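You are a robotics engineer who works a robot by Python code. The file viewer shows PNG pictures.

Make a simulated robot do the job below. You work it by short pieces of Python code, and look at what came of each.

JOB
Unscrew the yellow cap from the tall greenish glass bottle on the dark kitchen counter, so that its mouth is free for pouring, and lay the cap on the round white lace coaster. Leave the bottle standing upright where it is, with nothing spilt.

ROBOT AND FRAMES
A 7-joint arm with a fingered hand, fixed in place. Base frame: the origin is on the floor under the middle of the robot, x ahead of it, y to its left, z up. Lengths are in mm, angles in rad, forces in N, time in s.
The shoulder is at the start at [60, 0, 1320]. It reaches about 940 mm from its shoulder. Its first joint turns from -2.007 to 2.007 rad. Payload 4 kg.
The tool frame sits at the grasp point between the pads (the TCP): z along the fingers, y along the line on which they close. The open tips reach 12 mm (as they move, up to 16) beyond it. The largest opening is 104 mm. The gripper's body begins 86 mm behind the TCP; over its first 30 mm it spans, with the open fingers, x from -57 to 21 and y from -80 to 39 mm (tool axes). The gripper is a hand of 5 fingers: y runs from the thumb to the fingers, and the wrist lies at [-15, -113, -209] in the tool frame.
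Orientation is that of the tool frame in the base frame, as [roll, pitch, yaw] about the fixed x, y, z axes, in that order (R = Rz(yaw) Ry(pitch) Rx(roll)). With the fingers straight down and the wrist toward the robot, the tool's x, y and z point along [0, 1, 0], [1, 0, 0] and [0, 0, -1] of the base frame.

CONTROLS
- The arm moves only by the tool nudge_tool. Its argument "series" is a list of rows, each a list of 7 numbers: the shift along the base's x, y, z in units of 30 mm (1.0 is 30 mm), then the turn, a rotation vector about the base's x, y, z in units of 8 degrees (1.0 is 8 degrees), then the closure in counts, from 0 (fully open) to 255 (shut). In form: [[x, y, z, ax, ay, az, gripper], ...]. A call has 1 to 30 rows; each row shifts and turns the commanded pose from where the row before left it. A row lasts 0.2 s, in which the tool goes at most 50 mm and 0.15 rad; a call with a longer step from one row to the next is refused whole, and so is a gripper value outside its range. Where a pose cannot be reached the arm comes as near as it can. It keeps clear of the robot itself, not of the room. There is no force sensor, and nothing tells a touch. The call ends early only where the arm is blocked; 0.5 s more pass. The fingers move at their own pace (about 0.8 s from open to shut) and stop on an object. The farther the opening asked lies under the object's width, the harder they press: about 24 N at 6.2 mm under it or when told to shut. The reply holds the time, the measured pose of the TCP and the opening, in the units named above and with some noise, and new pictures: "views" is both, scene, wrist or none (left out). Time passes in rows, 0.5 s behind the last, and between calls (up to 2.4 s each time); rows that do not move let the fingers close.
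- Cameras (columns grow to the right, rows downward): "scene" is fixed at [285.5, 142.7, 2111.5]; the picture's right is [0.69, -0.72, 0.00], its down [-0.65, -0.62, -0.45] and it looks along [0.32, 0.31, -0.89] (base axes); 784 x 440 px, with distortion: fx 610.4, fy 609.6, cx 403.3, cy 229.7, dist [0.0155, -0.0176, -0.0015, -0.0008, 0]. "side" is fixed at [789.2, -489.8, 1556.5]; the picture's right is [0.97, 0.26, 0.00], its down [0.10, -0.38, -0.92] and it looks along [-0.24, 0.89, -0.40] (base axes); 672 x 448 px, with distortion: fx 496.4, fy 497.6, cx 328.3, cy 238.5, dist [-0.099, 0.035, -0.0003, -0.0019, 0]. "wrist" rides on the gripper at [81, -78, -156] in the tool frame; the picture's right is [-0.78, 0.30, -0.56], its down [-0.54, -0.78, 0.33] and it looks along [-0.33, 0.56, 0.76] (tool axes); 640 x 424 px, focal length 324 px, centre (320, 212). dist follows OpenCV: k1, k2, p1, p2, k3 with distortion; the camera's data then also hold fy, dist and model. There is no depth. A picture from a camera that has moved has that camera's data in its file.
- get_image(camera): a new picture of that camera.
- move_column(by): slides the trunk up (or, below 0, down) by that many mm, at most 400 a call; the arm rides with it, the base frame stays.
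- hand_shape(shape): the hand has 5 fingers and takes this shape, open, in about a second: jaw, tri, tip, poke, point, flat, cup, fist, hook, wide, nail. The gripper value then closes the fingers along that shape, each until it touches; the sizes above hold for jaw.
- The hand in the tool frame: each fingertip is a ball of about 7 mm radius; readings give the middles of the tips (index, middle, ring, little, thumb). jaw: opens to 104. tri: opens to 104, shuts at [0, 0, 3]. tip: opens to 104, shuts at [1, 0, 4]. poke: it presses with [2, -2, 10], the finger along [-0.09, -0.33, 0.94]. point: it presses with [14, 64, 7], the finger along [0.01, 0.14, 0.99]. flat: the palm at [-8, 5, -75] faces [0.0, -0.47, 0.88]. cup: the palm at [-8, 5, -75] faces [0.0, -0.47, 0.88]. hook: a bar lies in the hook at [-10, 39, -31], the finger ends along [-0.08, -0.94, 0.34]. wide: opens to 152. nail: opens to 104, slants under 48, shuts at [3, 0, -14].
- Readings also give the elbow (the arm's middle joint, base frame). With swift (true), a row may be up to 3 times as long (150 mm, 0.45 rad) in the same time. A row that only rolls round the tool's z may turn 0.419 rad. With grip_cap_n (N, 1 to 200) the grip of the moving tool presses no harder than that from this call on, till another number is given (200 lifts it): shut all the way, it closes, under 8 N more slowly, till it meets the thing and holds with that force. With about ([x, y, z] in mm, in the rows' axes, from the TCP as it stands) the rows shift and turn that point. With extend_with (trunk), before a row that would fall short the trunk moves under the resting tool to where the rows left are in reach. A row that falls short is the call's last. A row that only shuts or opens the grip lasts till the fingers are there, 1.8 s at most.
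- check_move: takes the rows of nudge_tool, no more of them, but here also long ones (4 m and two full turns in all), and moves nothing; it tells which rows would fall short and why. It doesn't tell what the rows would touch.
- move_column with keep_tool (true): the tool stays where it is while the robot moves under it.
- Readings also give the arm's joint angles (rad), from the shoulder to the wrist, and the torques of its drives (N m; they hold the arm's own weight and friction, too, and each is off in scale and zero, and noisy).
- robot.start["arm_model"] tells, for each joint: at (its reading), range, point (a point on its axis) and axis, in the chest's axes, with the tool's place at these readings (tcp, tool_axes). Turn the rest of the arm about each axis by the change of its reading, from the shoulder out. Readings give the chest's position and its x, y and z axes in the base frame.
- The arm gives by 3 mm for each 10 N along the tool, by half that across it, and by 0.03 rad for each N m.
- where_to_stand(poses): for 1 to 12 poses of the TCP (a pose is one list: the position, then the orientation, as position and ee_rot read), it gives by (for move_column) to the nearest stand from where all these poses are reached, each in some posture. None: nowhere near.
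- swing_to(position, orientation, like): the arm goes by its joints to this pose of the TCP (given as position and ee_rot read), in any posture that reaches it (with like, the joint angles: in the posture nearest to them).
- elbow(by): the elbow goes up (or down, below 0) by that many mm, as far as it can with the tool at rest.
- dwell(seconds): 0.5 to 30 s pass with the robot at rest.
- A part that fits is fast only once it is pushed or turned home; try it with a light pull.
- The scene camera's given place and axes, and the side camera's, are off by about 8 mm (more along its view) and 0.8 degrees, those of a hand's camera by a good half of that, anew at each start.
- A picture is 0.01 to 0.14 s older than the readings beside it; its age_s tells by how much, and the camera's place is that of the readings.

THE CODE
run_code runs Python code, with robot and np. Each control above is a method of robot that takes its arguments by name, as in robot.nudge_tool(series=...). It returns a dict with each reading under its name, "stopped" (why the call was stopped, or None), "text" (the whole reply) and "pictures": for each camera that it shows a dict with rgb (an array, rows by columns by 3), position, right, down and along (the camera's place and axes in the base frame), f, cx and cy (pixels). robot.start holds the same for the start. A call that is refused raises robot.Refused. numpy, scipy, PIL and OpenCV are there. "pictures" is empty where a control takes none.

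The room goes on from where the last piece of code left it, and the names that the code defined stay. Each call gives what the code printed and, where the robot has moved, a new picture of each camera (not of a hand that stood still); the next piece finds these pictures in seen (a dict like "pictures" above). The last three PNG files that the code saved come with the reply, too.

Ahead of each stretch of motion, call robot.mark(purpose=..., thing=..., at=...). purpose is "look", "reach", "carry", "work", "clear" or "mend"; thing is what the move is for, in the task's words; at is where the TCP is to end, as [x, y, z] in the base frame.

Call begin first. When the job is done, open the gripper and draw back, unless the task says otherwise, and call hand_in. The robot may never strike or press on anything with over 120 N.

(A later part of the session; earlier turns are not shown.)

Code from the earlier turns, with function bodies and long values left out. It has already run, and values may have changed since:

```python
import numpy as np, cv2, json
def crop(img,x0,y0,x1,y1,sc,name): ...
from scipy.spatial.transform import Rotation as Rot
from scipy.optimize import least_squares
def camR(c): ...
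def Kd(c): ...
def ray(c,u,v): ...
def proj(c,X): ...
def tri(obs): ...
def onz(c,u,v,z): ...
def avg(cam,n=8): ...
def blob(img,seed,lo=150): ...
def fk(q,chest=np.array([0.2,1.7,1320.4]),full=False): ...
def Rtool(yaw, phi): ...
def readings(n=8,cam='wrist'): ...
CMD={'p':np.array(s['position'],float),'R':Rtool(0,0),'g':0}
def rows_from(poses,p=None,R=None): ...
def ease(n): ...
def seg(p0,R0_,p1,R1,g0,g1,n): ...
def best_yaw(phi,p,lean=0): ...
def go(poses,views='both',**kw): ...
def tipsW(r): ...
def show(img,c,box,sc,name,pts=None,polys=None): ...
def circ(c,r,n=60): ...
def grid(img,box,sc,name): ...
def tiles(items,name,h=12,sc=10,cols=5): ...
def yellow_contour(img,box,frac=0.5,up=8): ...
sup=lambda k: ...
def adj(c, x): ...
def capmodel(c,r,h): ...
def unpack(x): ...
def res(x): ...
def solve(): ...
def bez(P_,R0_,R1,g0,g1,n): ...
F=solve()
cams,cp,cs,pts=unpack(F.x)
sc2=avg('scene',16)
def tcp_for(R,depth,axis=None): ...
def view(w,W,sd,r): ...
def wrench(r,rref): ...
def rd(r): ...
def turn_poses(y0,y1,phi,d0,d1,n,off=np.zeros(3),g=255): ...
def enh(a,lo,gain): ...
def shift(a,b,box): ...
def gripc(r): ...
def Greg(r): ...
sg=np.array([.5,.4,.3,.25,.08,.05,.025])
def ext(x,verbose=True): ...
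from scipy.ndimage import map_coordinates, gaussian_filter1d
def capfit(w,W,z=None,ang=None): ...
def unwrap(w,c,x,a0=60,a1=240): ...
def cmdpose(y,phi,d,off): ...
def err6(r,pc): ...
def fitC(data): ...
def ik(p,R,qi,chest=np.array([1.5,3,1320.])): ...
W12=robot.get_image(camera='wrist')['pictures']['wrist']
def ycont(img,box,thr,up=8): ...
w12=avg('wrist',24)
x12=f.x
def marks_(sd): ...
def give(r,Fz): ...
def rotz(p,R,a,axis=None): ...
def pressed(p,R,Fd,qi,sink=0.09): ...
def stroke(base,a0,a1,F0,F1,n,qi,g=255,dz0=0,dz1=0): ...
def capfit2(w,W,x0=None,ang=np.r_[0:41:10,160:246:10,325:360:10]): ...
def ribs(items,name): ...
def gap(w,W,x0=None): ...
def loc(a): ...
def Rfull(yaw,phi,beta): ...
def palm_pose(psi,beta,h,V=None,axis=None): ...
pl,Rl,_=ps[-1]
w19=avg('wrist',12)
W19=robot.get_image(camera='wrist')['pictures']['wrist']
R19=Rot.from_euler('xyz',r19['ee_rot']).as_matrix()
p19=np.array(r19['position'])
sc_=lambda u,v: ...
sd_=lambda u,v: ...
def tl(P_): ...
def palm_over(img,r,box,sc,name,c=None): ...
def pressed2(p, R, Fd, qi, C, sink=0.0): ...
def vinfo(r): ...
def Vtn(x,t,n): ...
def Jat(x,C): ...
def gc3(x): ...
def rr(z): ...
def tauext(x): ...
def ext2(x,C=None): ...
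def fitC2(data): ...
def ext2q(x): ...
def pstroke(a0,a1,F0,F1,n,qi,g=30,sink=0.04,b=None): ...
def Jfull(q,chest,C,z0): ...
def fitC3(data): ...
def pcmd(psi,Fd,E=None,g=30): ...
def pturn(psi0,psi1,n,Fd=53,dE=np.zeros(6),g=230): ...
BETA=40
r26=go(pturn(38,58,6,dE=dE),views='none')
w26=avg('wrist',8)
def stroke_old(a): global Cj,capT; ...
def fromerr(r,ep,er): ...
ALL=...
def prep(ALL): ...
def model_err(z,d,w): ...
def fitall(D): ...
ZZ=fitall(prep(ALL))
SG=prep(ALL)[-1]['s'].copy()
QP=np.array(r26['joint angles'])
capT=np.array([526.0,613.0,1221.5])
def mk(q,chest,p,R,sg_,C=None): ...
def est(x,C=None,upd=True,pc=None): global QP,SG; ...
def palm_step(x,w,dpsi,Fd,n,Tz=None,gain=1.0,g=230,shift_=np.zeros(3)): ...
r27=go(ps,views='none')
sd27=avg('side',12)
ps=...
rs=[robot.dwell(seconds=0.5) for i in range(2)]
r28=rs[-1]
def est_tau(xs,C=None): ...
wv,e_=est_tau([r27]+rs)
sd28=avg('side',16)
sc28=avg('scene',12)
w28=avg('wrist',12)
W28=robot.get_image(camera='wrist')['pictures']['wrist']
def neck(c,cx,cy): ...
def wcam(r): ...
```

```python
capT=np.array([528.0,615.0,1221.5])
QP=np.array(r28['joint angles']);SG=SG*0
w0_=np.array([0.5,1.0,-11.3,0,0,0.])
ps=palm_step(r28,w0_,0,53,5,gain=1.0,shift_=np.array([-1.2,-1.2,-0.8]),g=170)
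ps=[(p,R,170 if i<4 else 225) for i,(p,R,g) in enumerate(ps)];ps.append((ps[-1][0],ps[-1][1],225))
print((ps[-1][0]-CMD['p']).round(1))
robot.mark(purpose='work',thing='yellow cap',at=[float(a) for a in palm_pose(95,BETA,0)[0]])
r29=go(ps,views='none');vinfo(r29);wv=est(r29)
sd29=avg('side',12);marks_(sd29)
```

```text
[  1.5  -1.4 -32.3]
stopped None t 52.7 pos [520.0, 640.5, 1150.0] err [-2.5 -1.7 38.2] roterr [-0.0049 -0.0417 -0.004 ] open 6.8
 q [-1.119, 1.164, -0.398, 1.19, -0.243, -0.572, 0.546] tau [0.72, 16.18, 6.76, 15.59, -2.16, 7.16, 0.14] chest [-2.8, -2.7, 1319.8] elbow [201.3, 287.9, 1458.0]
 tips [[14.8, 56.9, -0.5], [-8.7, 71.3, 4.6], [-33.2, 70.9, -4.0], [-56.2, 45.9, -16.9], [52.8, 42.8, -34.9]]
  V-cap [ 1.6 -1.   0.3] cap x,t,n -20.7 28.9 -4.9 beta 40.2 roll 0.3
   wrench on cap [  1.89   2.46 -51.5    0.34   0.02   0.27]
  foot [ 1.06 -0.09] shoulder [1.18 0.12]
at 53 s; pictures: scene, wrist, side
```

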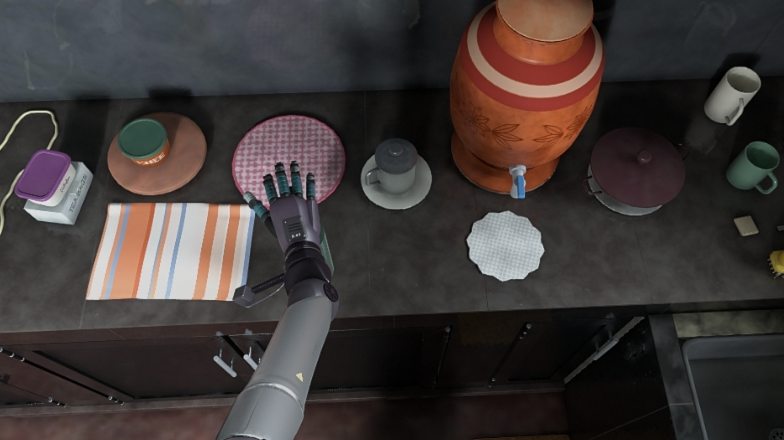

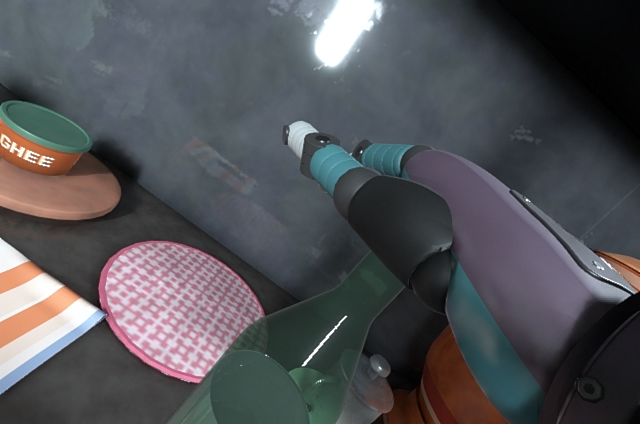

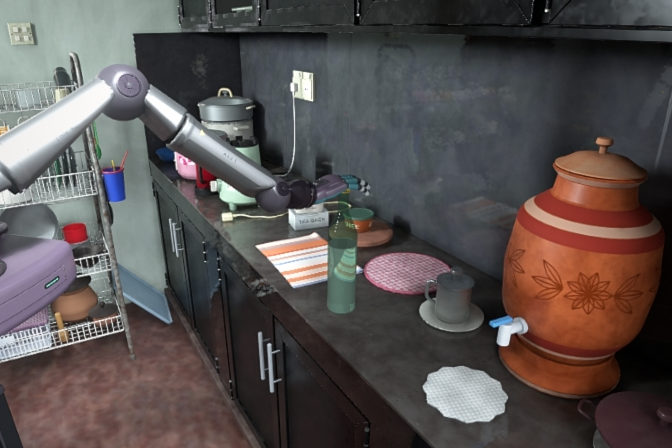

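```python
capT=np.array([528.5,613.5,1221.5])
last=r29;PS=58
def pstep(dpsi,n=4,Tz=0.55,gain=0.8,Fd=52.5,g=225):
    global last,wv,PS
    ps=palm_step(last,wv,dpsi,Fd,n,Tz=Tz,gain=gain,g=g)
    x=go(ps,views='none');vinfo(x);wv=est(x);last=x;PS+=dpsi
    sd_i=avg('side',10);marks_(sd_i);return x,sd_i
r30,sd30=pstep(9)
if r30['stopped'] is None and np.hypot(*wv[:2])<6.5:
    r31,sd31=pstep(9,Tz=max(0.55,wv[5]))
```

```text
stopped None t 54.2 pos [516.2, 637.6, 1149.4] err [-1.1 -2.4 37.4] roterr [-0.0096 -0.0383 -0.0107] open 9.6
 q [-1.042, 1.169, -0.367, 1.162, -0.543, -0.674, 0.724] tau [-0.52, 15.54, 6.16, 15.33, -3.68, 5.75, 0.14] chest [-3.0, -2.8, 1320.5] elbow [223.3, 276.6, 1457.7]
 tips [[13.1, 58.2, -0.6], [-9.4, 75.6, 3.0], [-35.6, 74.2, -5.5], [-56.7, 47.9, -18.2], [44.8, 46.2, -37.6]]
  V-cap [ 1.8 -0.4 -0.3] cap x,t,n -20.8 28.7 -5.6 beta 39.9 roll 0.0
   wrench on cap [ -0.58   2.53 -51.48   0.56   0.05   0.42]
  foot [1.86 0.16] shoulder [1.69 0.75]
stopped None t 55.5 pos [513.2, 634.3, 1148.9] err [-1.  -2.4 37.1] roterr [-0.0027 -0.0438 -0.016 ] open 9.6
 q [-0.974, 1.197, -0.356, 1.101, -0.777, -0.798, 0.862] tau [0.27, 16.46, 3.54, 14.82, -4.7, 5.25, 0.17] chest [-3.0, -2.6, 1320.5] elbow [242.9, 270.3, 1448.5]
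 tips [[13.7, 59.1, -1.3], [-10.6, 76.9, 2.1], [-35.4, 74.5, -5.2], [-56.7, 47.9, -18.2], [44.8, 46.2, -37.6]]
  V-cap [ 2.5 -1.7 -1. ] cap x,t,n -19.7 30.2 -6.0 beta 40.3 roll -0.2
   wrench on cap [  1.47   3.35 -52.     0.57   0.08   0.5 ]
  foot [2.26 0.36] shoulder [1.83 2.24]
at 56 s; pictures: scene, wrist, side
```

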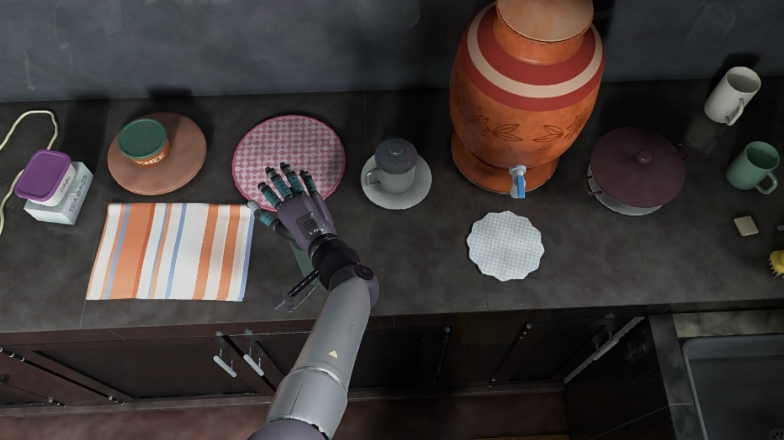

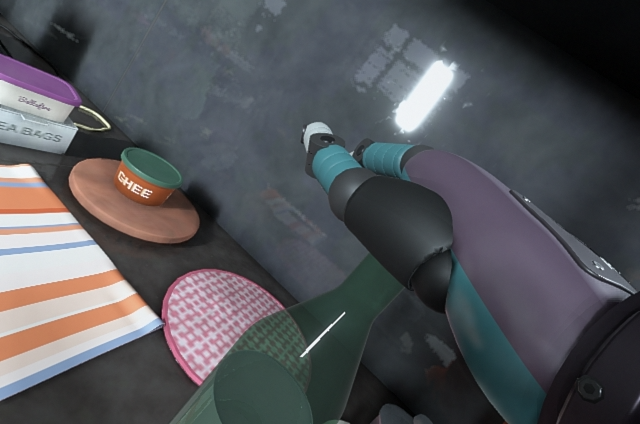

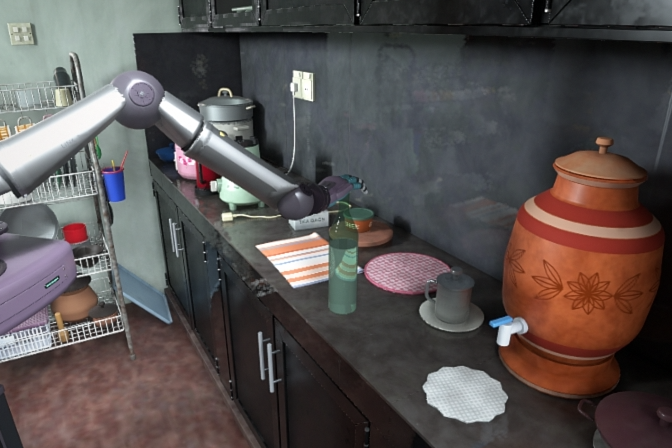

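```python
capT=np.array([530.5,611.5,1221.5])
ps=palm_step(last,wv,0,2,4,Tz=0.0,gain=1.0)
ps=[(p,R,g) for (p,R,_),g in zip(ps,[215,190,160,130])]
pl_,Rl_=palm_pose(72,40,38)
ps+=seg(ps[-1][0],ps[-1][1],pl_,Rl_,130,130,4)
robot.mark(purpose='look',thing='yellow cap',at=[float(a) for a in pl_])
r32=go(ps,views='none');vinfo(r32);est(r32)
w32=avg('wrist',24);W32=robot.get_image(camera='wrist')['pictures']['wrist'];sd32=avg('side',16);marks_(sd32)
show(w32,adj(W32,F.x[12:18]),(290,250,410,370),9,'a.png',polys=[circ(capT,16.1),circ(capT-[0,0,16.1],16.1),circ(capT-[0,0,21.3],16.1)])
show(w19,adj(W19,F.x[12:18]),(280,295,400,415),9,'b.png',polys=[circ([523.8,611.8,1221.5-h],16.1) for h in (0,16.1,21.3)])
```

```text
stopped None t 58.6 pos [513.3, 636.3, 1189.3] err [-1.   1.6  1.5] roterr [-0.0078  0.0004 -0.0054] open 29.3
 q [-1.007, 1.073, -0.351, 1.199, -0.749, -0.71, 0.843] tau [0.75, -23.02, 0.51, -6.56, 0.77, -1.08, -0.24] chest [1.5, 3.4, 1320.4] elbow [223.6, 261.1, 1486.9]
 tips [[18.1, 83.9, -13.3], [-8.8, 93.1, -6.6], [-36.3, 84.8, -12.2], [-61.0, 64.1, -26.4], [53.9, 39.9, -34.7]]
  V-cap [-1.1  2.1 39.7] cap x,t,n -24.2 19.5 33.3 beta 39.6 roll 0.1
   wrench on cap [ 0.65 -0.12 -1.05  0.22 -0.05  0.19]
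  foot [2.26 0.26] shoulder [2.11 0.33]
at 59 s; pictures: scene, wrist, side, a.png, b.png
```

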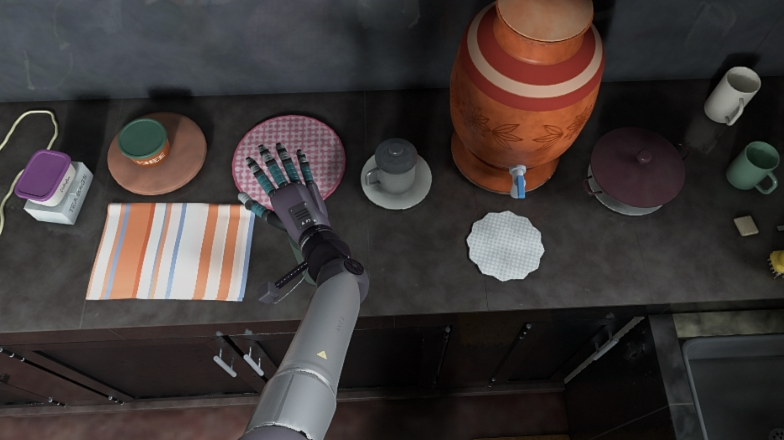

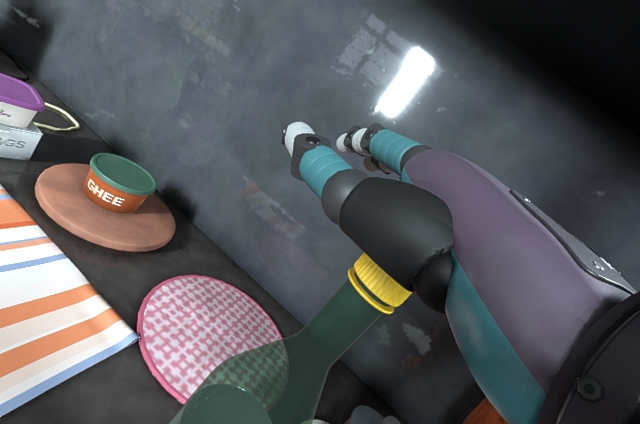

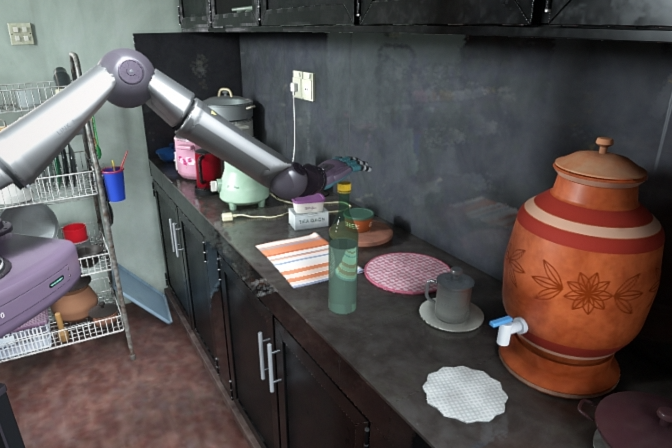

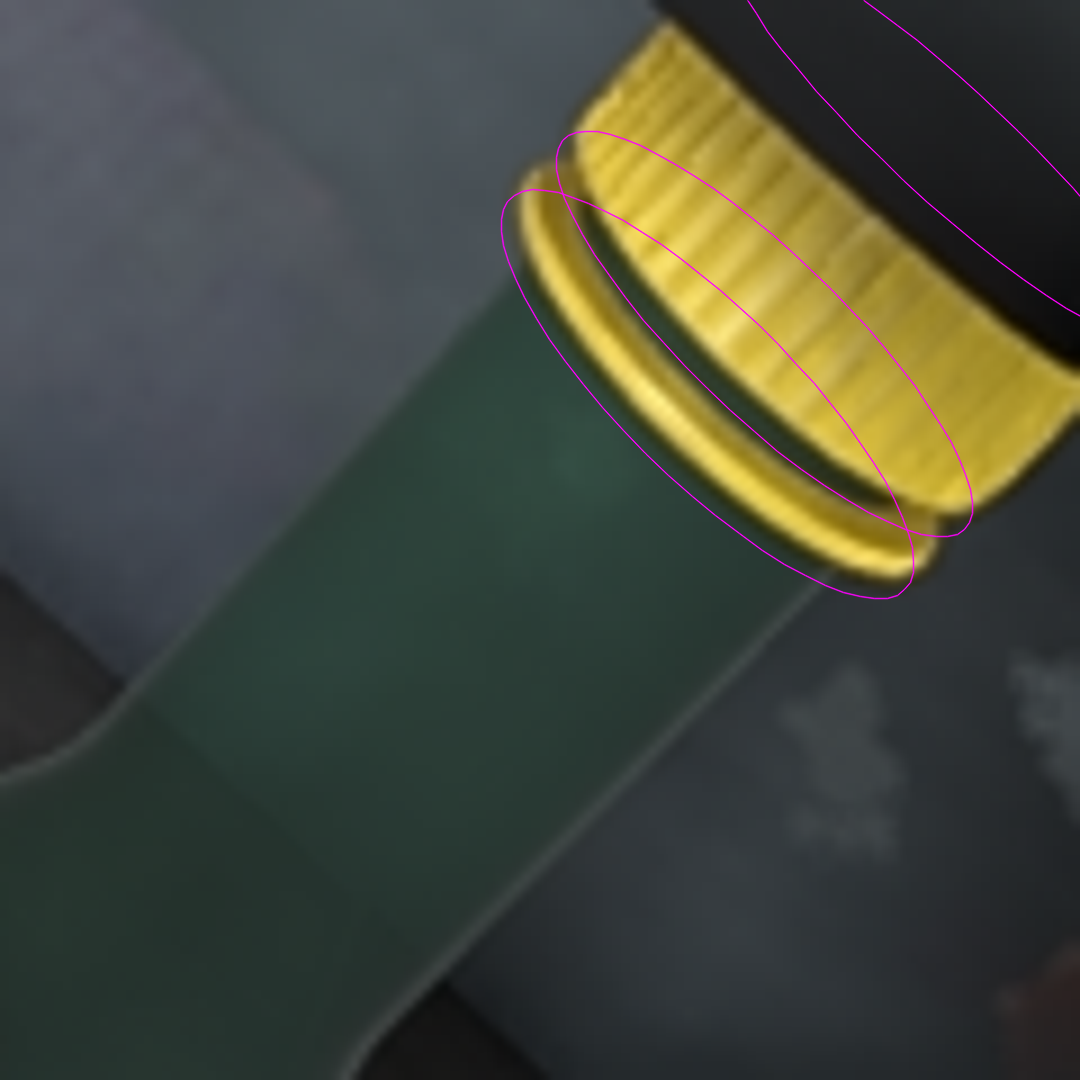

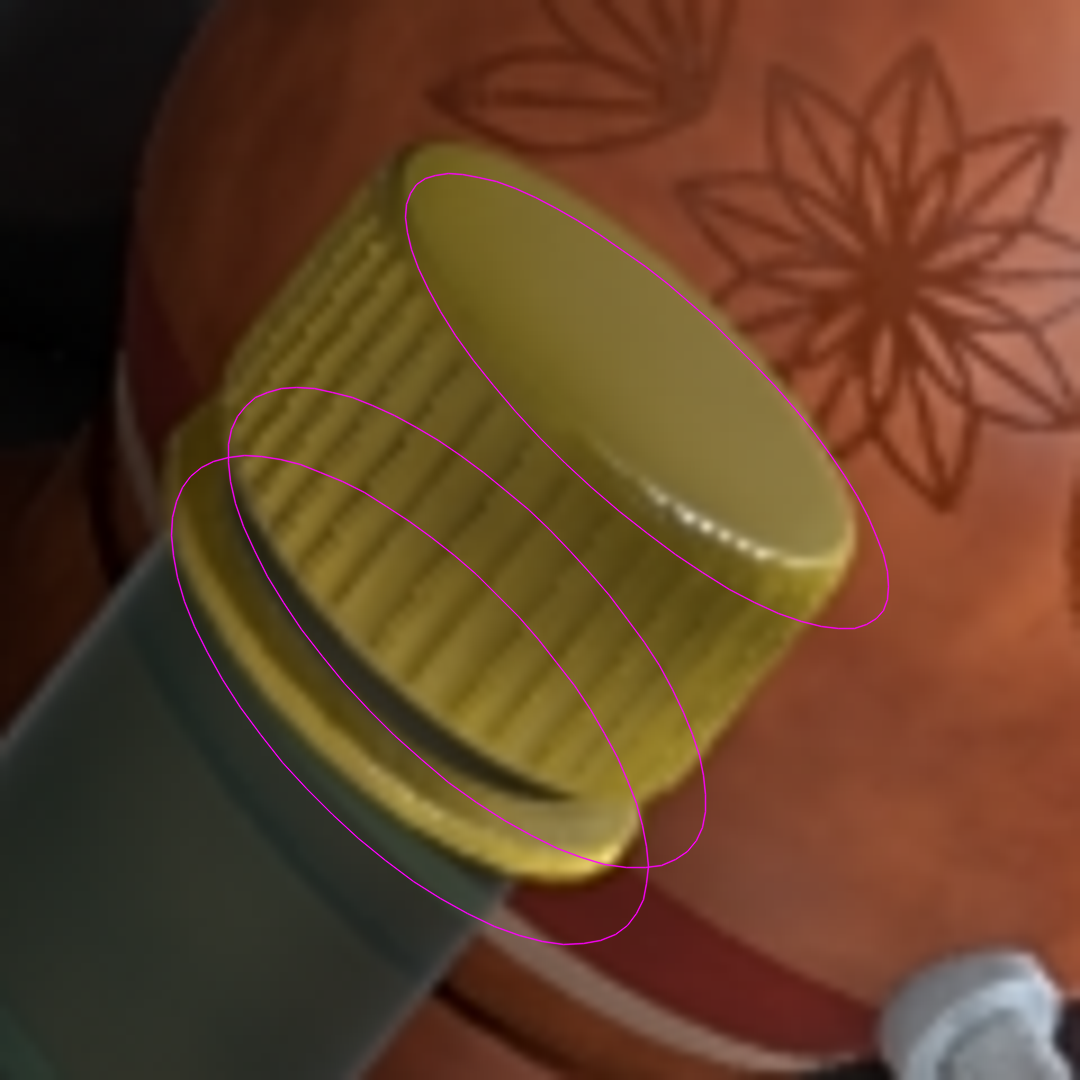

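```python
def edges(w,W,x,half=45,verbose=True):
    c=adj(W,F.x[12:18]);x=np.array(x,float)
    g=(w[...,1].astype(float)+w[...,0]-2.*w[...,2])
    g2=w[...,:2].astype(float).mean(2)
    a=np.degrees(np.arctan2(*(c['position']-x)[1::-1]))
    Z=np.arange(9,40,.05);out=[]
    for da in (-30,-15,0,15,30):
        A=np.radians(np.arange(a+da-7,a+da+7.1,.5))
        X=np.stack(np.broadcast_arrays(x[0]+16.1*np.cos(A)[None],x[1]+16.1*np.sin(A)[None],x[2]-Z[:,None]),-1).reshape(-1,3)
        uv=proj(c,X);pr=map_coordinates(g2,[uv[:,1],uv[:,0]],order=3).reshape(len(Z),len(A)).mean(1)
        d=gaussian_filter1d(pr,4,order=1)
        from scipy.signal import find_peaks
        pk,_=find_peaks(-d,height=0.3*(-d).max())
        sub=lambda i:Z[i]+.05*.5*(d[i-1]-d[i+1])/(d[i-1]-2*d[i]+d[i+1])
        out.append([round(float(sub(i)),2) for i in pk])
    el=np.degrees(np.arctan2(c['position'][2]-x[2]+18,np.linalg.norm(c['position'][:2]-x[:2])))
    print('el',round(el,1),out,[round(o[-1]-o[0],2) for o in out])
edges(w12,W12,x12[:3]);edges(w19,W19,[523.8,612.5,1223]);edges(w32,W32,[530.5,611.5,1223])
```

```text
el 29.1 [[16.09, 21.28], [16.1, 21.24], [16.09, 21.16], [16.01, 21.21], [15.85, 21.02]] [5.19, 5.14, 5.07, 5.2, 5.17]
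el 24.3 [[16.22, 21.28], [15.99, 21.06], [15.76, 20.81], [15.53, 20.54], [15.15, 20.24]] [5.06, 5.07, 5.05, 5.01, 5.09]
el 17.0 [[16.02, 21.18], [16.01, 21.19], [16.01, 21.21], [15.99, 21.15], [16.0, 21.14]] [5.16, 5.18, 5.2, 5.16, 5.14]
at 59 s; pictures: none, as the robot has not moved
```

```python
def ik_sw(p,R,qi,q3,chest=np.array([1.5,3,1320.])):
    def f(q):
        pp_,RR=fk(q,chest);return np.r_[(pp_-p),Rot.from_matrix(RR@R.T).as_rotvec()*300,(q[2]-q3)*300,(q-qi)*.3]
    s_=least_squares(f,qi);return s_.x,np.abs(s_.fun[:6]).max()
def ctrl_err(q,p,R,C,chest=np.array([1.5,3,1320.])):
    z=ZZ.copy();z[7]=-20;return model_err(z,mk(q,chest,p,R,np.zeros(7),C),np.array([0,0,-1,0,0,0.]))
for name,C in [('here',np.array([530.5,611.5,1221.5])),('towel',np.array([380,757,1227.]))]:
    az=np.degrees(np.arctan2(C[1],C[0]-60));print(name,az)
    for dpsi in [-45,-30,-15,0,15,30,45]:
        p,R=palm_pose(az+dpsi,40,0,axis=C);row=[]
        for q3 in [-1.5,-1.1,-0.7,-0.35,0,0.5,1.0,1.5]:
            q,e=ik_sw(p,R,np.array([-np.radians(az),1.2,q3,1.0,0.0,-0.6,0.3]),q3)
            row.append(f"{39/np.linalg.norm(ctrl_err(q,p,R,C)[:3]*1000):4.0f}({abs(q[5]):.1f})" if e<1 else '   --    ')
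        print(dpsi,' '.join(row))
```

```text
here 52.42461642122055
-45   78(0.6)   75(0.7)   69(0.7)   65(0.9)   63(1.0)   66(1.2)   74(1.3)   79(1.4)
-30   78(0.2)   76(0.2)   68(0.4)   64(0.6)   63(0.8)   66(1.0)   73(1.1)   78(1.2)
-15   78(0.2)   74(0.2)   65(0.4)   62(0.5)   62(0.6)   65(0.7)   73(0.9)   77(0.9)
0   78(0.6)   76(0.6)   67(0.5)   62(0.5)   60(0.5)   64(0.6)   74(0.6)   78(0.6)
15   77(0.9)   75(0.9)   68(0.8)   64(0.7)   62(0.6)   63(0.4)   71(0.3)   78(0.3)
30   78(1.2)   75(1.1)   69(1.0)   65(0.9)   64(0.7)   66(0.5)   73(0.3)   76(0.2)
45   80(1.4)   76(1.3)   70(1.2)   66(1.1)   64(1.0)   67(0.8)   75(0.6)   78(0.6)
towel 67.08518559139146
-45    --        --        --        --        --        --        --        --    
-30   79(0.4)   75(0.4)   67(0.5)   61(0.6)   59(0.7)   62(0.8)   72(1.0)   78(1.0)
-15   74(0.1)   69(0.1)   62(0.2)   59(0.4)   58(0.5)   62(0.6)   72(0.7)   78(0.8)
0   79(0.5)   75(0.4)   64(0.4)   58(0.4)   56(0.4)   61(0.4)   72(0.4)   79(0.5)
15   78(0.8)   74(0.7)   66(0.7)   61(0.6)   58(0.5)   60(0.3)   67(0.1)   76(0.2)
30   78(1.0)   74(1.0)   66(0.9)   62(0.8)   60(0.7)   64(0.5)   73(0.3)   78(0.3)
45   78(1.1)   73(1.1)   66(1.1)   61(1.0)   60(1.0)   63(0.9)   71(0.8)   78(0.8)
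at 59 s; pictures: none, as the robot has not moved
```

```python
capT=np.array([530.6,611.8,1221.5]);VP=Vtn(-22.6,29.3,-4.0);BETA=39.5;PS=54
pt_,Rt_=palm_pose(PS,BETA,0)
qq,_=ik_sw(*palm_pose(72,40,38),np.array(r32['joint angles']),-1.3);print(qq.round(2),fk(qq,full=True)[2][3].round())
dz=fk(qq,full=True)[2][3][2]-r32['elbow'][2];print(dz)
robot.mark(purpose='reach',thing='yellow cap',at=[float(a) for a in pt_])
r33=robot.elbow(by=float(round(dz)));rd(r33);print(r33['elbow'],r33['text'][-200:])
est(r33)
```

```text
[-1.38  1.48 -1.3   1.19 -0.32 -1.    1.46] [ 126.  342. 1352.]
-135.11900002021957
t 60.5 pos [512.8, 634.9, 1189.1] err [-1.5  0.2  1.3] roterr [-0.0072  0.0023 -0.0044] open 29.3
 q [-1.384, 1.449, -1.281, 1.203, -0.358, -0.998, 1.452] tau [0.36, -22.37, -5.06, -1.12, 1.23, -0.39, -0.21] chest [0.7, 2.7, 1314.5]
 tips [[18.1, 83.9, -13.3], [-8.8, 93.1, -6.6], [-36.2, 85.7, -11.4], [-61.0, 64.1, -26.4], [53.9, 39.9, -34.7]]
[124.3, 340.2, 1356.9] 0.39, -0.21]
elbow: [124.3, 340.2, 1356.9]
trunk travel left (down, up): [-900.0, 90.0]
chest position: [0.7, 2.7, 1314.5]
chest axes: [[1.0, 0.0, -0.0011], [0.0, 1.0, -0.0027], [0.0011, 0.0027, 1.0]]
   wrench on cap [-0.23 -1.03 -0.73  0.18 -0.02  0.16]
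at 60 s; pictures: scene, wrist, side
```

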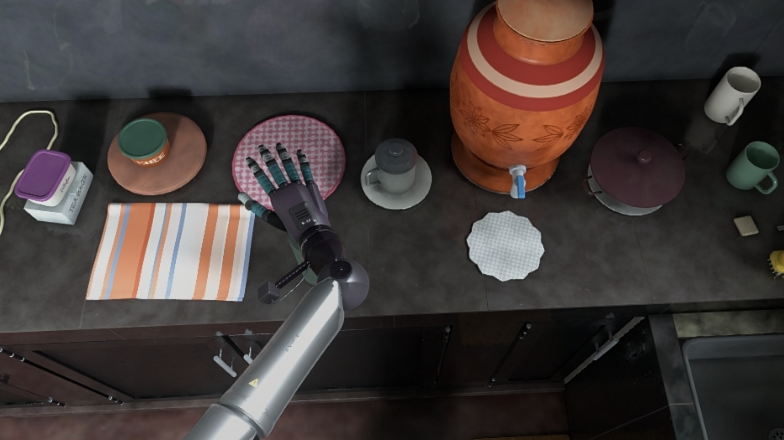

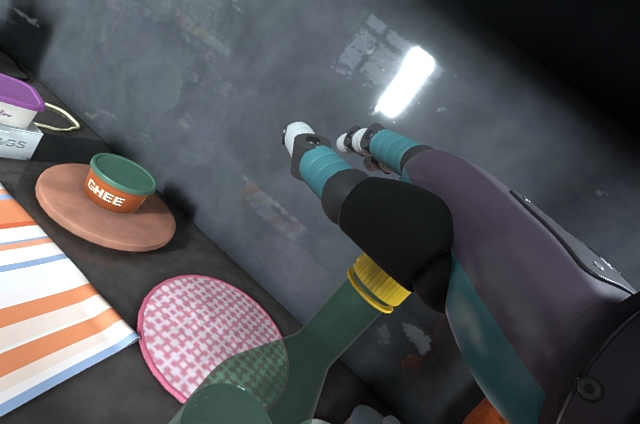

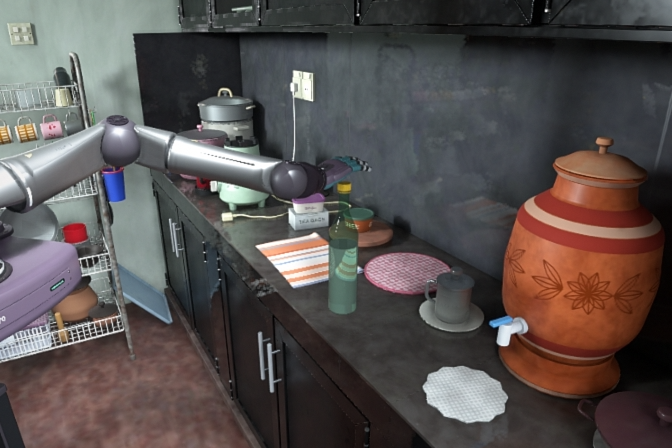

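```python
EB=np.array([-1.0,0.3,1.2,-4,1,-1.5])/1000   # free-air pose bias
def cmd_for(p,R,w,q,ch,bias=EB):
    q1=ik(p,R,q,ch);e=model_err(ZZ,mk(q1,ch,p,R,np.zeros(7)),np.array(w,float))+bias
    return p-e[:3]*1000,Rot.from_rotvec(-e[3:]).as_matrix()@R,q1
q=np.array(r33['joint angles']);ch=np.array(r33['chest position'])
pa_,Ra_,q=cmd_for(*palm_pose(PS,BETA,5),np.zeros(6),q,ch)
ps=bez([CMD['p'],pa_+[0,0,22],pa_],CMD['R'],Ra_,130,60,6)
for Fd,h in [(0,0.5),(8,0),(19,-0.5),(30,-1)]:
    p_,R_,q=cmd_for(*palm_pose(PS,BETA,h),[0,0,-Fd,0,0,0],q,ch);ps.append((p_,R_,60))
r34=go(ps,views='none');vinfo(r34);wv=est(r34);last=r34
sd34=avg('side',12);marks_(sd34)
```

```text
stopped None t 62.8 pos [522.3, 638.0, 1149.9] err [-3.5 -2.1 20.1] roterr [-0.0151 -0.0124 -0.0028] open 42.8
 q [-1.496, 1.496, -1.244, 1.222, -0.213, -0.606, 1.431] tau [1.07, -3.95, 7.49, 1.86, -2.16, 0.26, 0.08] chest [-1.8, 0.8, 1309.3] elbow [85.8, 348.0, 1333.2]
 tips [[19.0, 94.1, -20.5], [-9.4, 102.0, -14.9], [-36.5, 93.5, -20.4], [-63.3, 70.6, -32.7], [53.9, 39.9, -34.7]]
  V-cap [ 0.8  0.1 -0.8] cap x,t,n -22.0 28.7 -4.9 beta 39.2 roll -0.1
   wrench on cap [  0.58   1.53 -29.5    0.35  -0.1    0.08]
  foot [2.28 0.3 ] shoulder [2.08 0.39]
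at 63 s; pictures: scene, wrist, side
```

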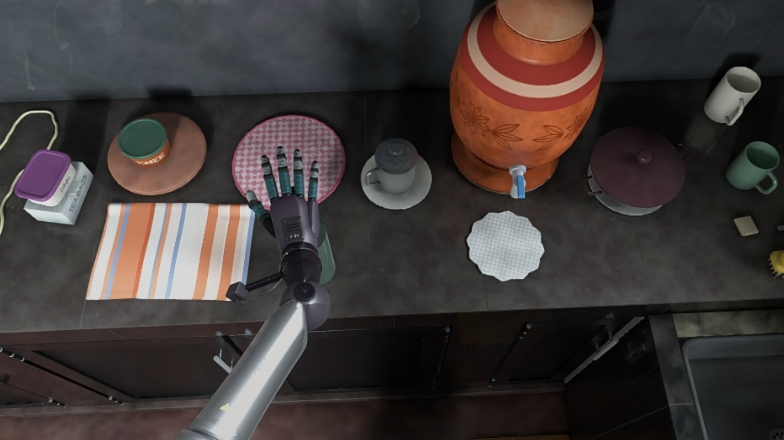

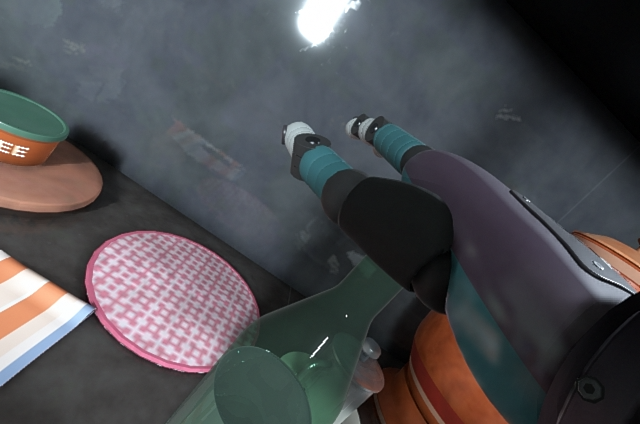

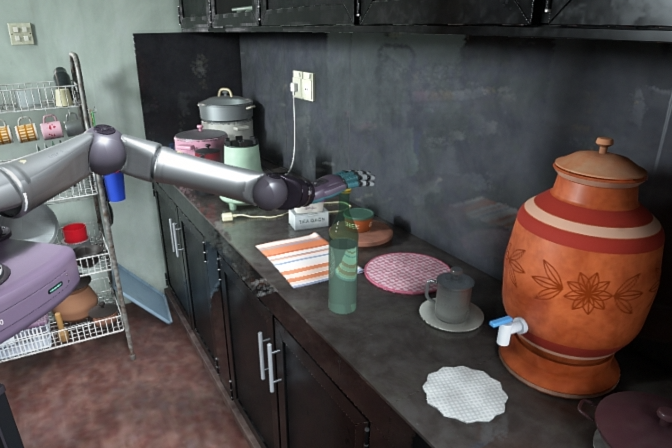

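```python
robot.mark(purpose='work',thing='yellow cap',at=[float(a) for a in palm_pose(95,BETA,0)[0]])
p_,R_=CMD['p'],CMD['R']
pre=[(p_,R_,150),(p_,R_,235),(p_,R_,235)]
wfix=wv.copy()
def palm_step2(x,w,dpsi,Fd,n,M=None,gain=1.0,g=235,shift_=np.zeros(3)):
    q=np.array(x['joint angles']);ch=np.array(x['chest position']);p=np.array(x['position']);R=Rot.from_euler('xyz',x['ee_rot']).as_matrix()
    e0=model_err(ZZ,mk(q,ch,p,R,SG),w)
    pa=CMD['p']+e0[:3]*1000;Ra=Rot.from_rotvec(e0[3:]).as_matrix()@CMD['R']
    wt_=np.r_[w[:2]*(1-gain),-Fd,w[3:] if M is None else M];out=[];q1=q
    for t in ease(n):
        tw=min(1,t*2.2) if dpsi else t;wi=w+(wt_-w)*tw
        pi,Ri=rotz(pa,Ra,dpsi*t);pi=pi+np.r_[0.12*(wi-w)[:2],0.02*(wi-w)[2]]+shift_*tw
        q1=ik(pi,Ri,q1,ch);e=model_err(ZZ,mk(q1,ch,pi,Ri,SG),wi)
        out.append((pi-e[:3]*1000,Rot.from_rotvec(-e[3:]).as_matrix()@Ri,g))
    z=ZZ.copy();z[7]=-20;print('   controller error',np.linalg.norm(model_err(z,mk(q1,ch,pi,Ri,SG),wi)[:3]*1000).round(1))
    return out
ps=pre+palm_step2(last,wv,0,68,5,M=[0.2,0,0.08],gain=0.7,shift_=np.array([0,0,0.6]))
r35=go(ps,views='none');vinfo(r35);wv=est(r35);last=r35
sd35=avg('side',12);marks_(sd35)
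```

```text
controller error 34.4
stopped stopped in row 8: the arm was blocked; the commanded pose is now the measured one t 64.9 pos [526.1, 642.6, 1151.4] err [-3.7  0.1 45.7] roterr [-0.0342 -0.0436 -0.0042] open 11.3
 q [-1.492, 1.475, -1.234, 1.21, -0.243, -0.581, 1.426] tau [-0.16, -12.69, 0.82, 0.75, -0.87, -0.11, -0.27] chest [0.4, 2.4, 1306.9] elbow [86.5, 348.8, 1336.6]
 tips [[13.7, 62.8, -1.2], [-9.0, 73.3, 4.5], [-34.7, 78.3, -8.2], [-55.4, 46.2, -16.8], [44.4, 45.6, -36.4]]
  V-cap [3.9 5.7 1.1] cap x,t,n -22.8 22.2 -4.2 beta 38.9 roll 0.7
   wrench on cap [ 13.16  12.89 -28.01   1.11  -0.73   0.28]
  foot [2.43 0.01] shoulder [ 4.09 -0.39]
at 65 s; pictures: scene, wrist, side
```

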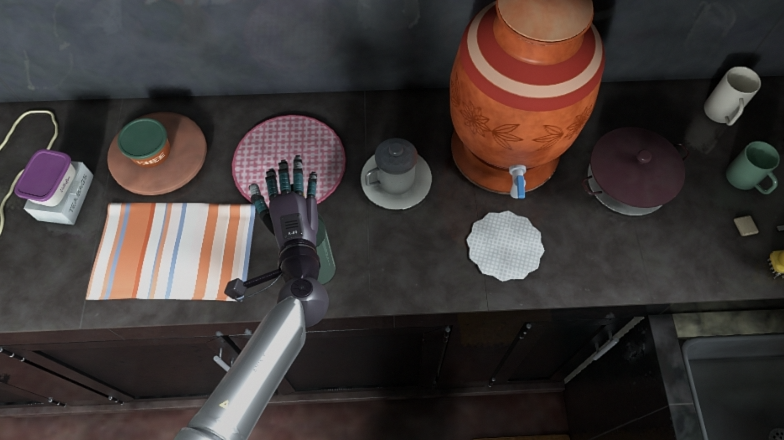

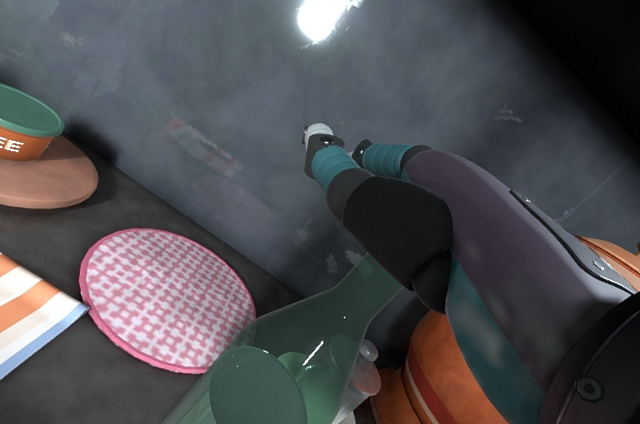

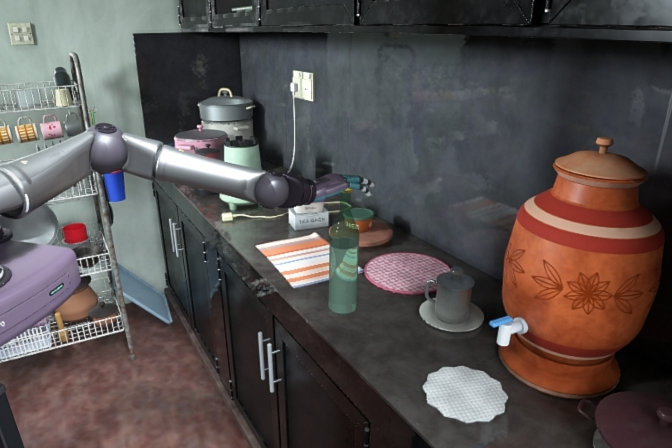

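```python
r36=robot.dwell(seconds=0.5);print(r36['position'],r36['joint torques'],r36['fingertips'][:3])
capT=np.array([534.0,616.5,1221.5]);SG=SG*0;QP=np.array(r36['joint angles'])
wv,e_=est_tau([r35,r36]);print(wv.round(2),(e_*1000).round(1));vinfo(r36)
e_=e_+EB
CMD['p']=np.array(r36['position'])-e_[:3]*1000;CMD['R']=Rot.from_rotvec(-e_[3:]).as_matrix()@Rot.from_euler('xyz',r36['ee_rot']).as_matrix()
capT=np.array([530.8,612.0,1221.5]);VP=Vtn(-22.0,28.7,-4.0)
q=np.array(r36['joint angles']);ch=np.array(r36['chest position']);ps=[]
for Fd,h,dx in [(18,0.5,0.6),(24,0,0.15),(34,-0.2,0),(44,-0.5,0),(52,-0.7,0),(56,-0.8,0)]:
    p_,R_=palm_pose(PS,BETA,h);p_=p_+np.array([3.5,5,0])*dx
    p_,R_,q=cmd_for(p_,R_,[0,0,-Fd,0,0,0],q,ch);ps.append((p_,R_,235))
print(np.round([p for p,R,g in ps]-CMD['p'],1))
r37=go(ps,views='none');vinfo(r37);wv=est(r37);last=r37
sd37=avg('side',12);marks_(sd37)
```

```text
[525.9, 642.2, 1152.6] [0.62, -14.37, -0.46, 0.18, -0.47, -0.28, -0.18] [[11.0, 49.4, 0.6], [-8.9, 60.2, 7.3], [-34.2, 66.0, -1.5]]
[ -1.93  -1.01 -13.08  -0.02  -0.     0.12] [-0.3 -1.1  7.9 -5.1 -3.1 -2.2]
  V-cap [ 0.3 -0.4  1.9] cap x,t,n -22.1 29.0 -2.1 beta 39.5 roll 0.2
[[  0.5  -0.5  -4.6]
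 [ -0.5  -2.2  -8.9]
 [  0.   -2.2 -15.3]
 [  1.1  -1.4 -21.9]
 [  1.9  -0.7 -27.1]
 [  2.3  -0.4 -29.7]]
stopped None t 67.3 pos [524.1, 639.2, 1149.8] err [-5.4 -3.4 35.9] roterr [-0.0271 -0.0292 -0.0032] open 5.4
 q [-1.477, 1.482, -1.22, 1.196, -0.23, -0.588, 1.414] tau [1.6, 13.96, 18.15, 6.45, -5.0, 1.51, 0.2] chest [-4.0, -2.7, 1306.6] elbow [89.5, 348.3, 1339.9]
 tips [[12.7, 54.6, 0.0], [-8.9, 70.9, 4.2], [-34.5, 71.0, -4.0], [-56.2, 42.3, -16.1], [52.8, 42.4, -35.5]]
  V-cap [ 1.3  1.3 -0.9] cap x,t,n -21.7 26.9 -5.2 beta 39.1 roll 0.2
   wrench on cap [  1.85   0.4  -55.96   0.35  -0.09   0.13]
  foot [2.45 0.23] shoulder [2.85 0.18]
at 67 s; pictures: scene, wrist, side
```

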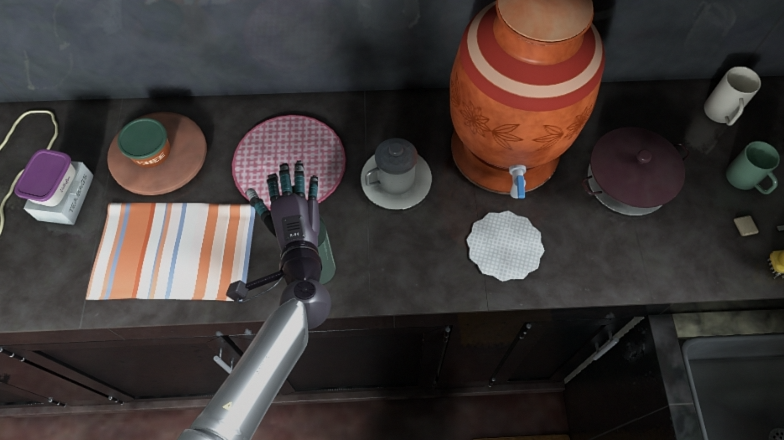

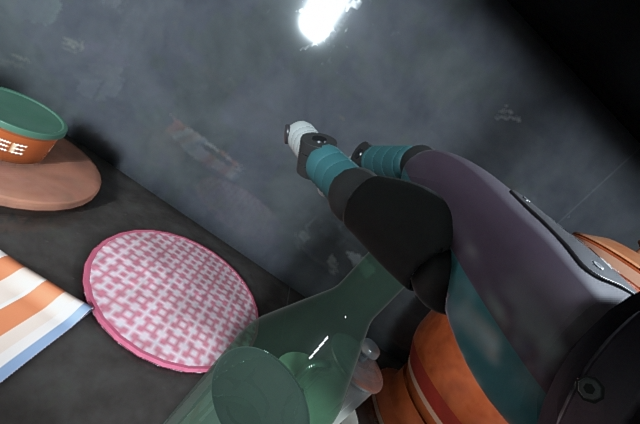

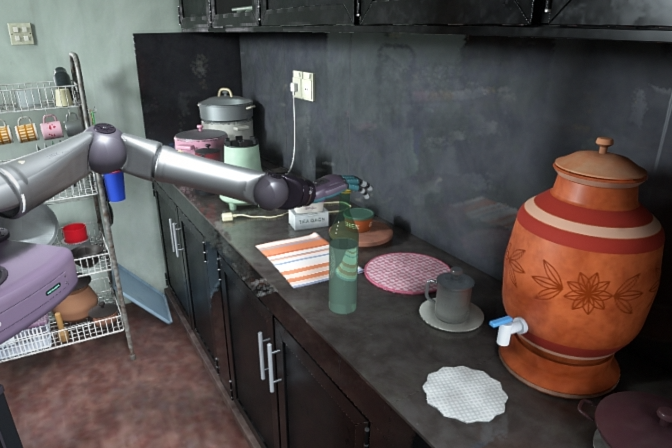

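```python
capT=np.array([531.3,612.4,1221.5])
def pstep2(dpsi,n,Fd=58.5,Tz=None,gain=0.7,g=235):
    global last,wv,PS
    M=wv[3:].copy()
    if Tz is not None: M[2]=Tz
    x=go(palm_step2(last,wv,dpsi,Fd,n,M=M,gain=gain,g=g),views='none');vinfo(x);wv=est(x);last=x;PS+=dpsi
    sd_i=avg('side',10);marks_(sd_i);return x,sd_i
r38,sd38=pstep2(14,5,Tz=0.55)
if r38['stopped'] is None and np.hypot(*wv[:2])<6.5:
    r39,sd39=pstep2(14,5,Tz=max(wv[5],0.5),gain=0.5)
```

```text
controller error 29.9
stopped None t 68.8 pos [519.3, 636.6, 1148.9] err [-2.1 -4.2 36.7] roterr [-0.0167 -0.0398 -0.0148] open 5.3
 q [-1.375, 1.531, -1.255, 1.145, -0.274, -0.89, 1.421] tau [-0.2, 17.66, 15.55, 4.66, -7.69, 0.81, 0.12] chest [-3.0, -3.4, 1316.0] elbow [127.0, 343.3, 1331.7]
 tips [[12.7, 54.6, 0.0], [-9.1, 69.6, 3.9], [-34.5, 71.0, -4.0], [-56.2, 42.3, -16.1], [52.3, 40.8, -35.3]]
  V-cap [ 2.2  1.  -1.8] cap x,t,n -20.4 27.2 -6.1 beta 39.2 roll 0.1
   wrench on cap [ -0.5    0.92 -57.33   0.35   0.19   0.42]
  foot [3.33 0.55] shoulder [ 4.84 -0.41]
   controller error 30.3
stopped None t 70.3 pos [515.3, 633.8, 1150.0] err [-0.6 -2.7 38.3] roterr [-0.0058 -0.0465 -0.0151] open 5.4
 q [-1.237, 1.548, -1.26, 1.012, -0.347, -1.138, 1.41] tau [-1.6, 19.16, 11.48, 4.24, -9.05, 0.79, 0.27] chest [-3.9, -2.3, 1315.9] elbow [172.3, 334.3, 1324.2]
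 tips [[12.7, 54.6, 0.0], [-9.1, 69.6, 3.9], [-34.6, 72.5, -4.7], [-56.2, 42.3, -16.1], [52.3, 40.8, -35.3]]
  V-cap [ 3.7  2.4 -0.8] cap x,t,n -18.6 25.9 -5.3 beta 39.1 roll -0.2
   wrench on cap [ -1.48   1.66 -57.65   0.28   0.37   0.39]
  foot [4.08 0.61] shoulder [5.13 1.22]
at 70 s; pictures: scene, wrist, side
```

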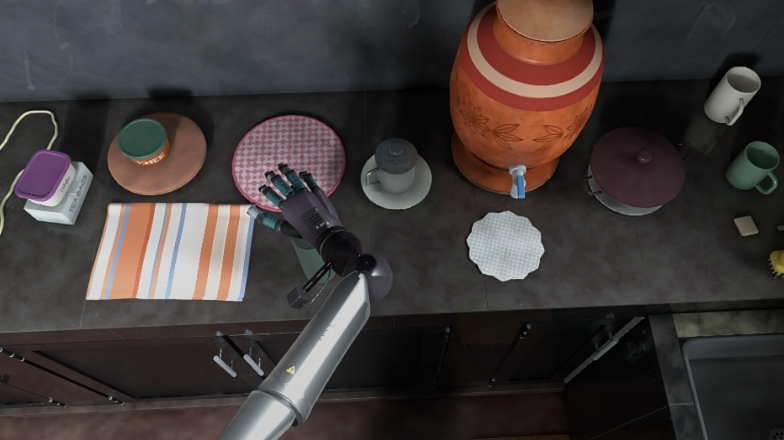

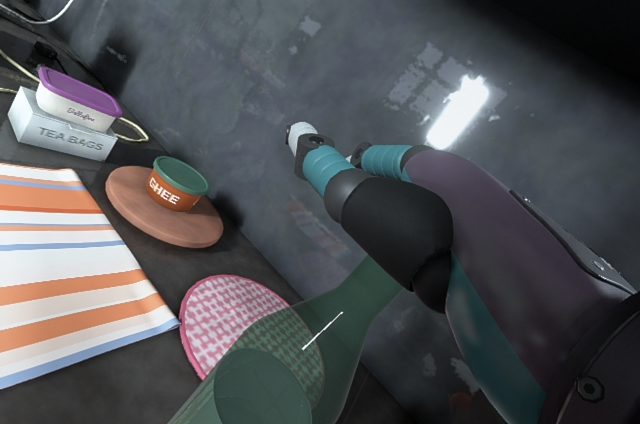

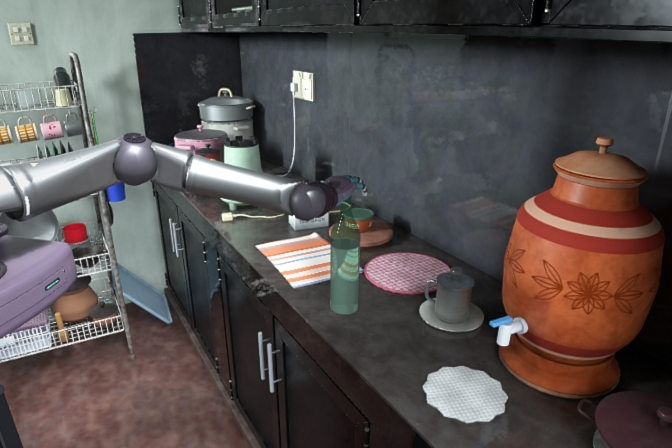

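```python
capT=np.array([535.2,613.0,1221.5])
ps=palm_step2(last,wv,0,2,5,M=[0.15,0,0.1],gain=1.0,shift_=np.array([0,-1.0,0]))
ps=[(p,R,g) for (p,R,_),g in zip(ps,[225,205,180,150,120])]
pv0=ps[-1][0]+ps[-1][1]@VP;Rv0=ps[-1][1]
Rk=Rtool(22,-25);pk=tcp_for(Rk,-45,np.array([535.5,611.5,1221.5]));pv1=pk+Rk@VP
for pv,R,g in bez([pv0,pv0+[0,0,70],pv1],Rv0,Rk,120,0,13):
    ps.append((pv-R@VP,R,g))
# keep the turn out of the first rows, so the palm lifts straight off
rv=Rot.from_matrix(Rk@Rv0.T).as_rotvec();tt=ease(13);ps=ps[:5]
for (pv,_,g),t in zip(bez([pv0,pv0+[0,0,70],pv1],Rv0,Rk,120,0,13),tt):
    R=Rot.from_rotvec(rv*np.clip((t-0.06)/0.94,0,1)).as_matrix()@Rv0;ps.append((pv-R@VP,R,g))
rw=np.array(rows_from(ps));print(np.linalg.norm(rw[:,3:6],axis=1).max()*np.radians(8),np.linalg.norm(rw[:,:3],axis=1).max()*30)
cupT=np.array([[18,94,-23],[-10,106,-20],[-37,96,-21],[-65,68,-30],[56,37,-33],[-50,21,-79],[-15,-50,-100]])
for p,R,g in ps[5:]: print((p+R@VP-capT).round(),((cupT@R.T+p)[:,2].min()-1221.5).round())
print(robot.check_move(series=rows_from(ps))['text'])
```

```text
controller error 1.5
0.12410435790791252 12.570430873954823
[-2. -4.  4.] -22.0
[-2. -4. 12.] -12.0
[-1. -5. 21.] 1.0
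[ 1. -6. 31.] 16.0
[ 4. -7. 42.] 22.0
[  8. -10.  52.] 27.0
[ 12. -13.  62.] 32.0
[ 18. -17.  71.] 36.0
[ 24. -20.  79.] 39.0
[ 30. -24.  85.] 42.0
[ 36. -28.  91.] 44.0
[ 42. -32.  95.] 46.0
[ 46. -34.  97.] 48.0
would fall short: row 17, 18 (row 17: joint 7 at its end (1 is at the shoulder); short by 7.0 mm and 0.07 rad; another posture of the arm reaches the last pose; with extend_with the robot looks for a place from which the rows are in reach)
fingertips at the last pose, as now bent (base frame): [[580.0, 642.0, 1276.0], [601.0, 630.0, 1262.0], [612.0, 607.0, 1259.0], [594.0, 573.0, 1261.0], [559.0, 656.0, 1324.0]]
at 70 s; pictures: scene, wrist, side
```

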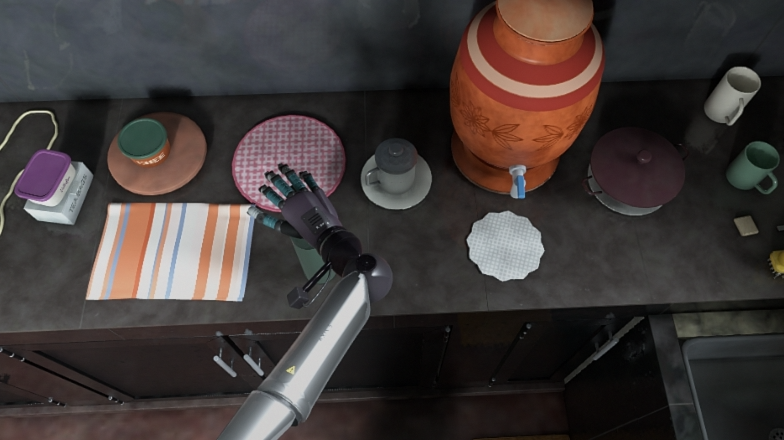

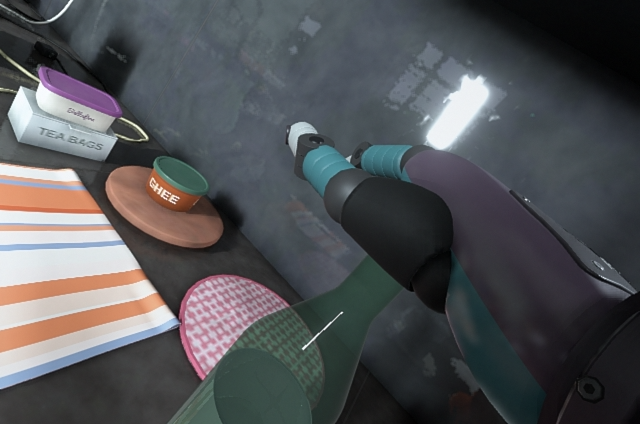

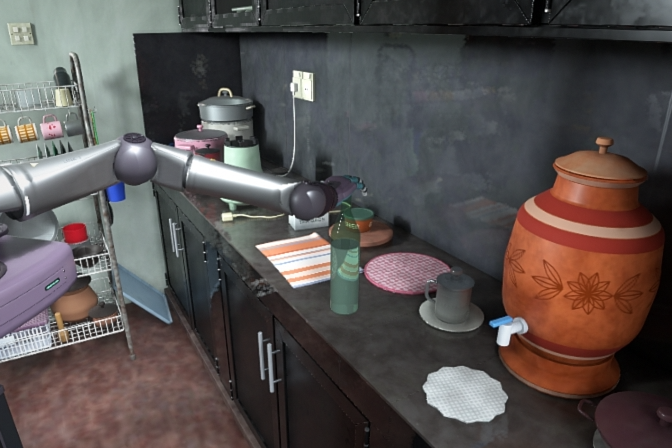

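```python
ps=ps[:5]
pup=ps[-1][0]+[0,0,48]
ps+=seg(ps[-1][0],ps[-1][1],pup,ps[-1][1],120,0,4)
qa=ik(pup,ps[-1][1],np.array(last['joint angles']))
for q3 in (-1.1,-0.6,0.0):
    qk,e=ik_sw(pk,Rk,np.array([-1.0,1.1,q3,0.8,-q3,1.0,1.0]),q3);print(q3,qk.round(2),round(e,2))
    o=[]
    for t in np.linspace(0,1,9):
        p,R=fk(qa+(qk-qa)*t);o.append((int((cupT@R.T+p)[:,2].min()-1221.5),int(np.linalg.norm((p-capT)[:2]))))
    print(o)
```

```text
-1.1 [-1.25  1.14 -1.1   0.86  1.3   0.84  0.13] 0.0
[(20, 26), (61, 44), (94, 90), (115, 130), (123, 155), (122, 157), (98, 130), (64, 75), (47, 4)]
-0.6 [-1.11  0.99 -0.6   0.86  0.76  0.67  0.28] 0.0
[(20, 26), (48, 39), (71, 81), (87, 117), (95, 139), (98, 140), (77, 116), (55, 67), (47, 4)]
0.0 [-0.86  0.93  0.    0.86  0.04  0.59  0.6 ] 0.0
[(20, 26), (24, 32), (27, 73), (32, 103), (38, 117), (35, 114), (28, 91), (31, 51), (47, 4)]
at 70 s; pictures: none, as the robot has not moved
```

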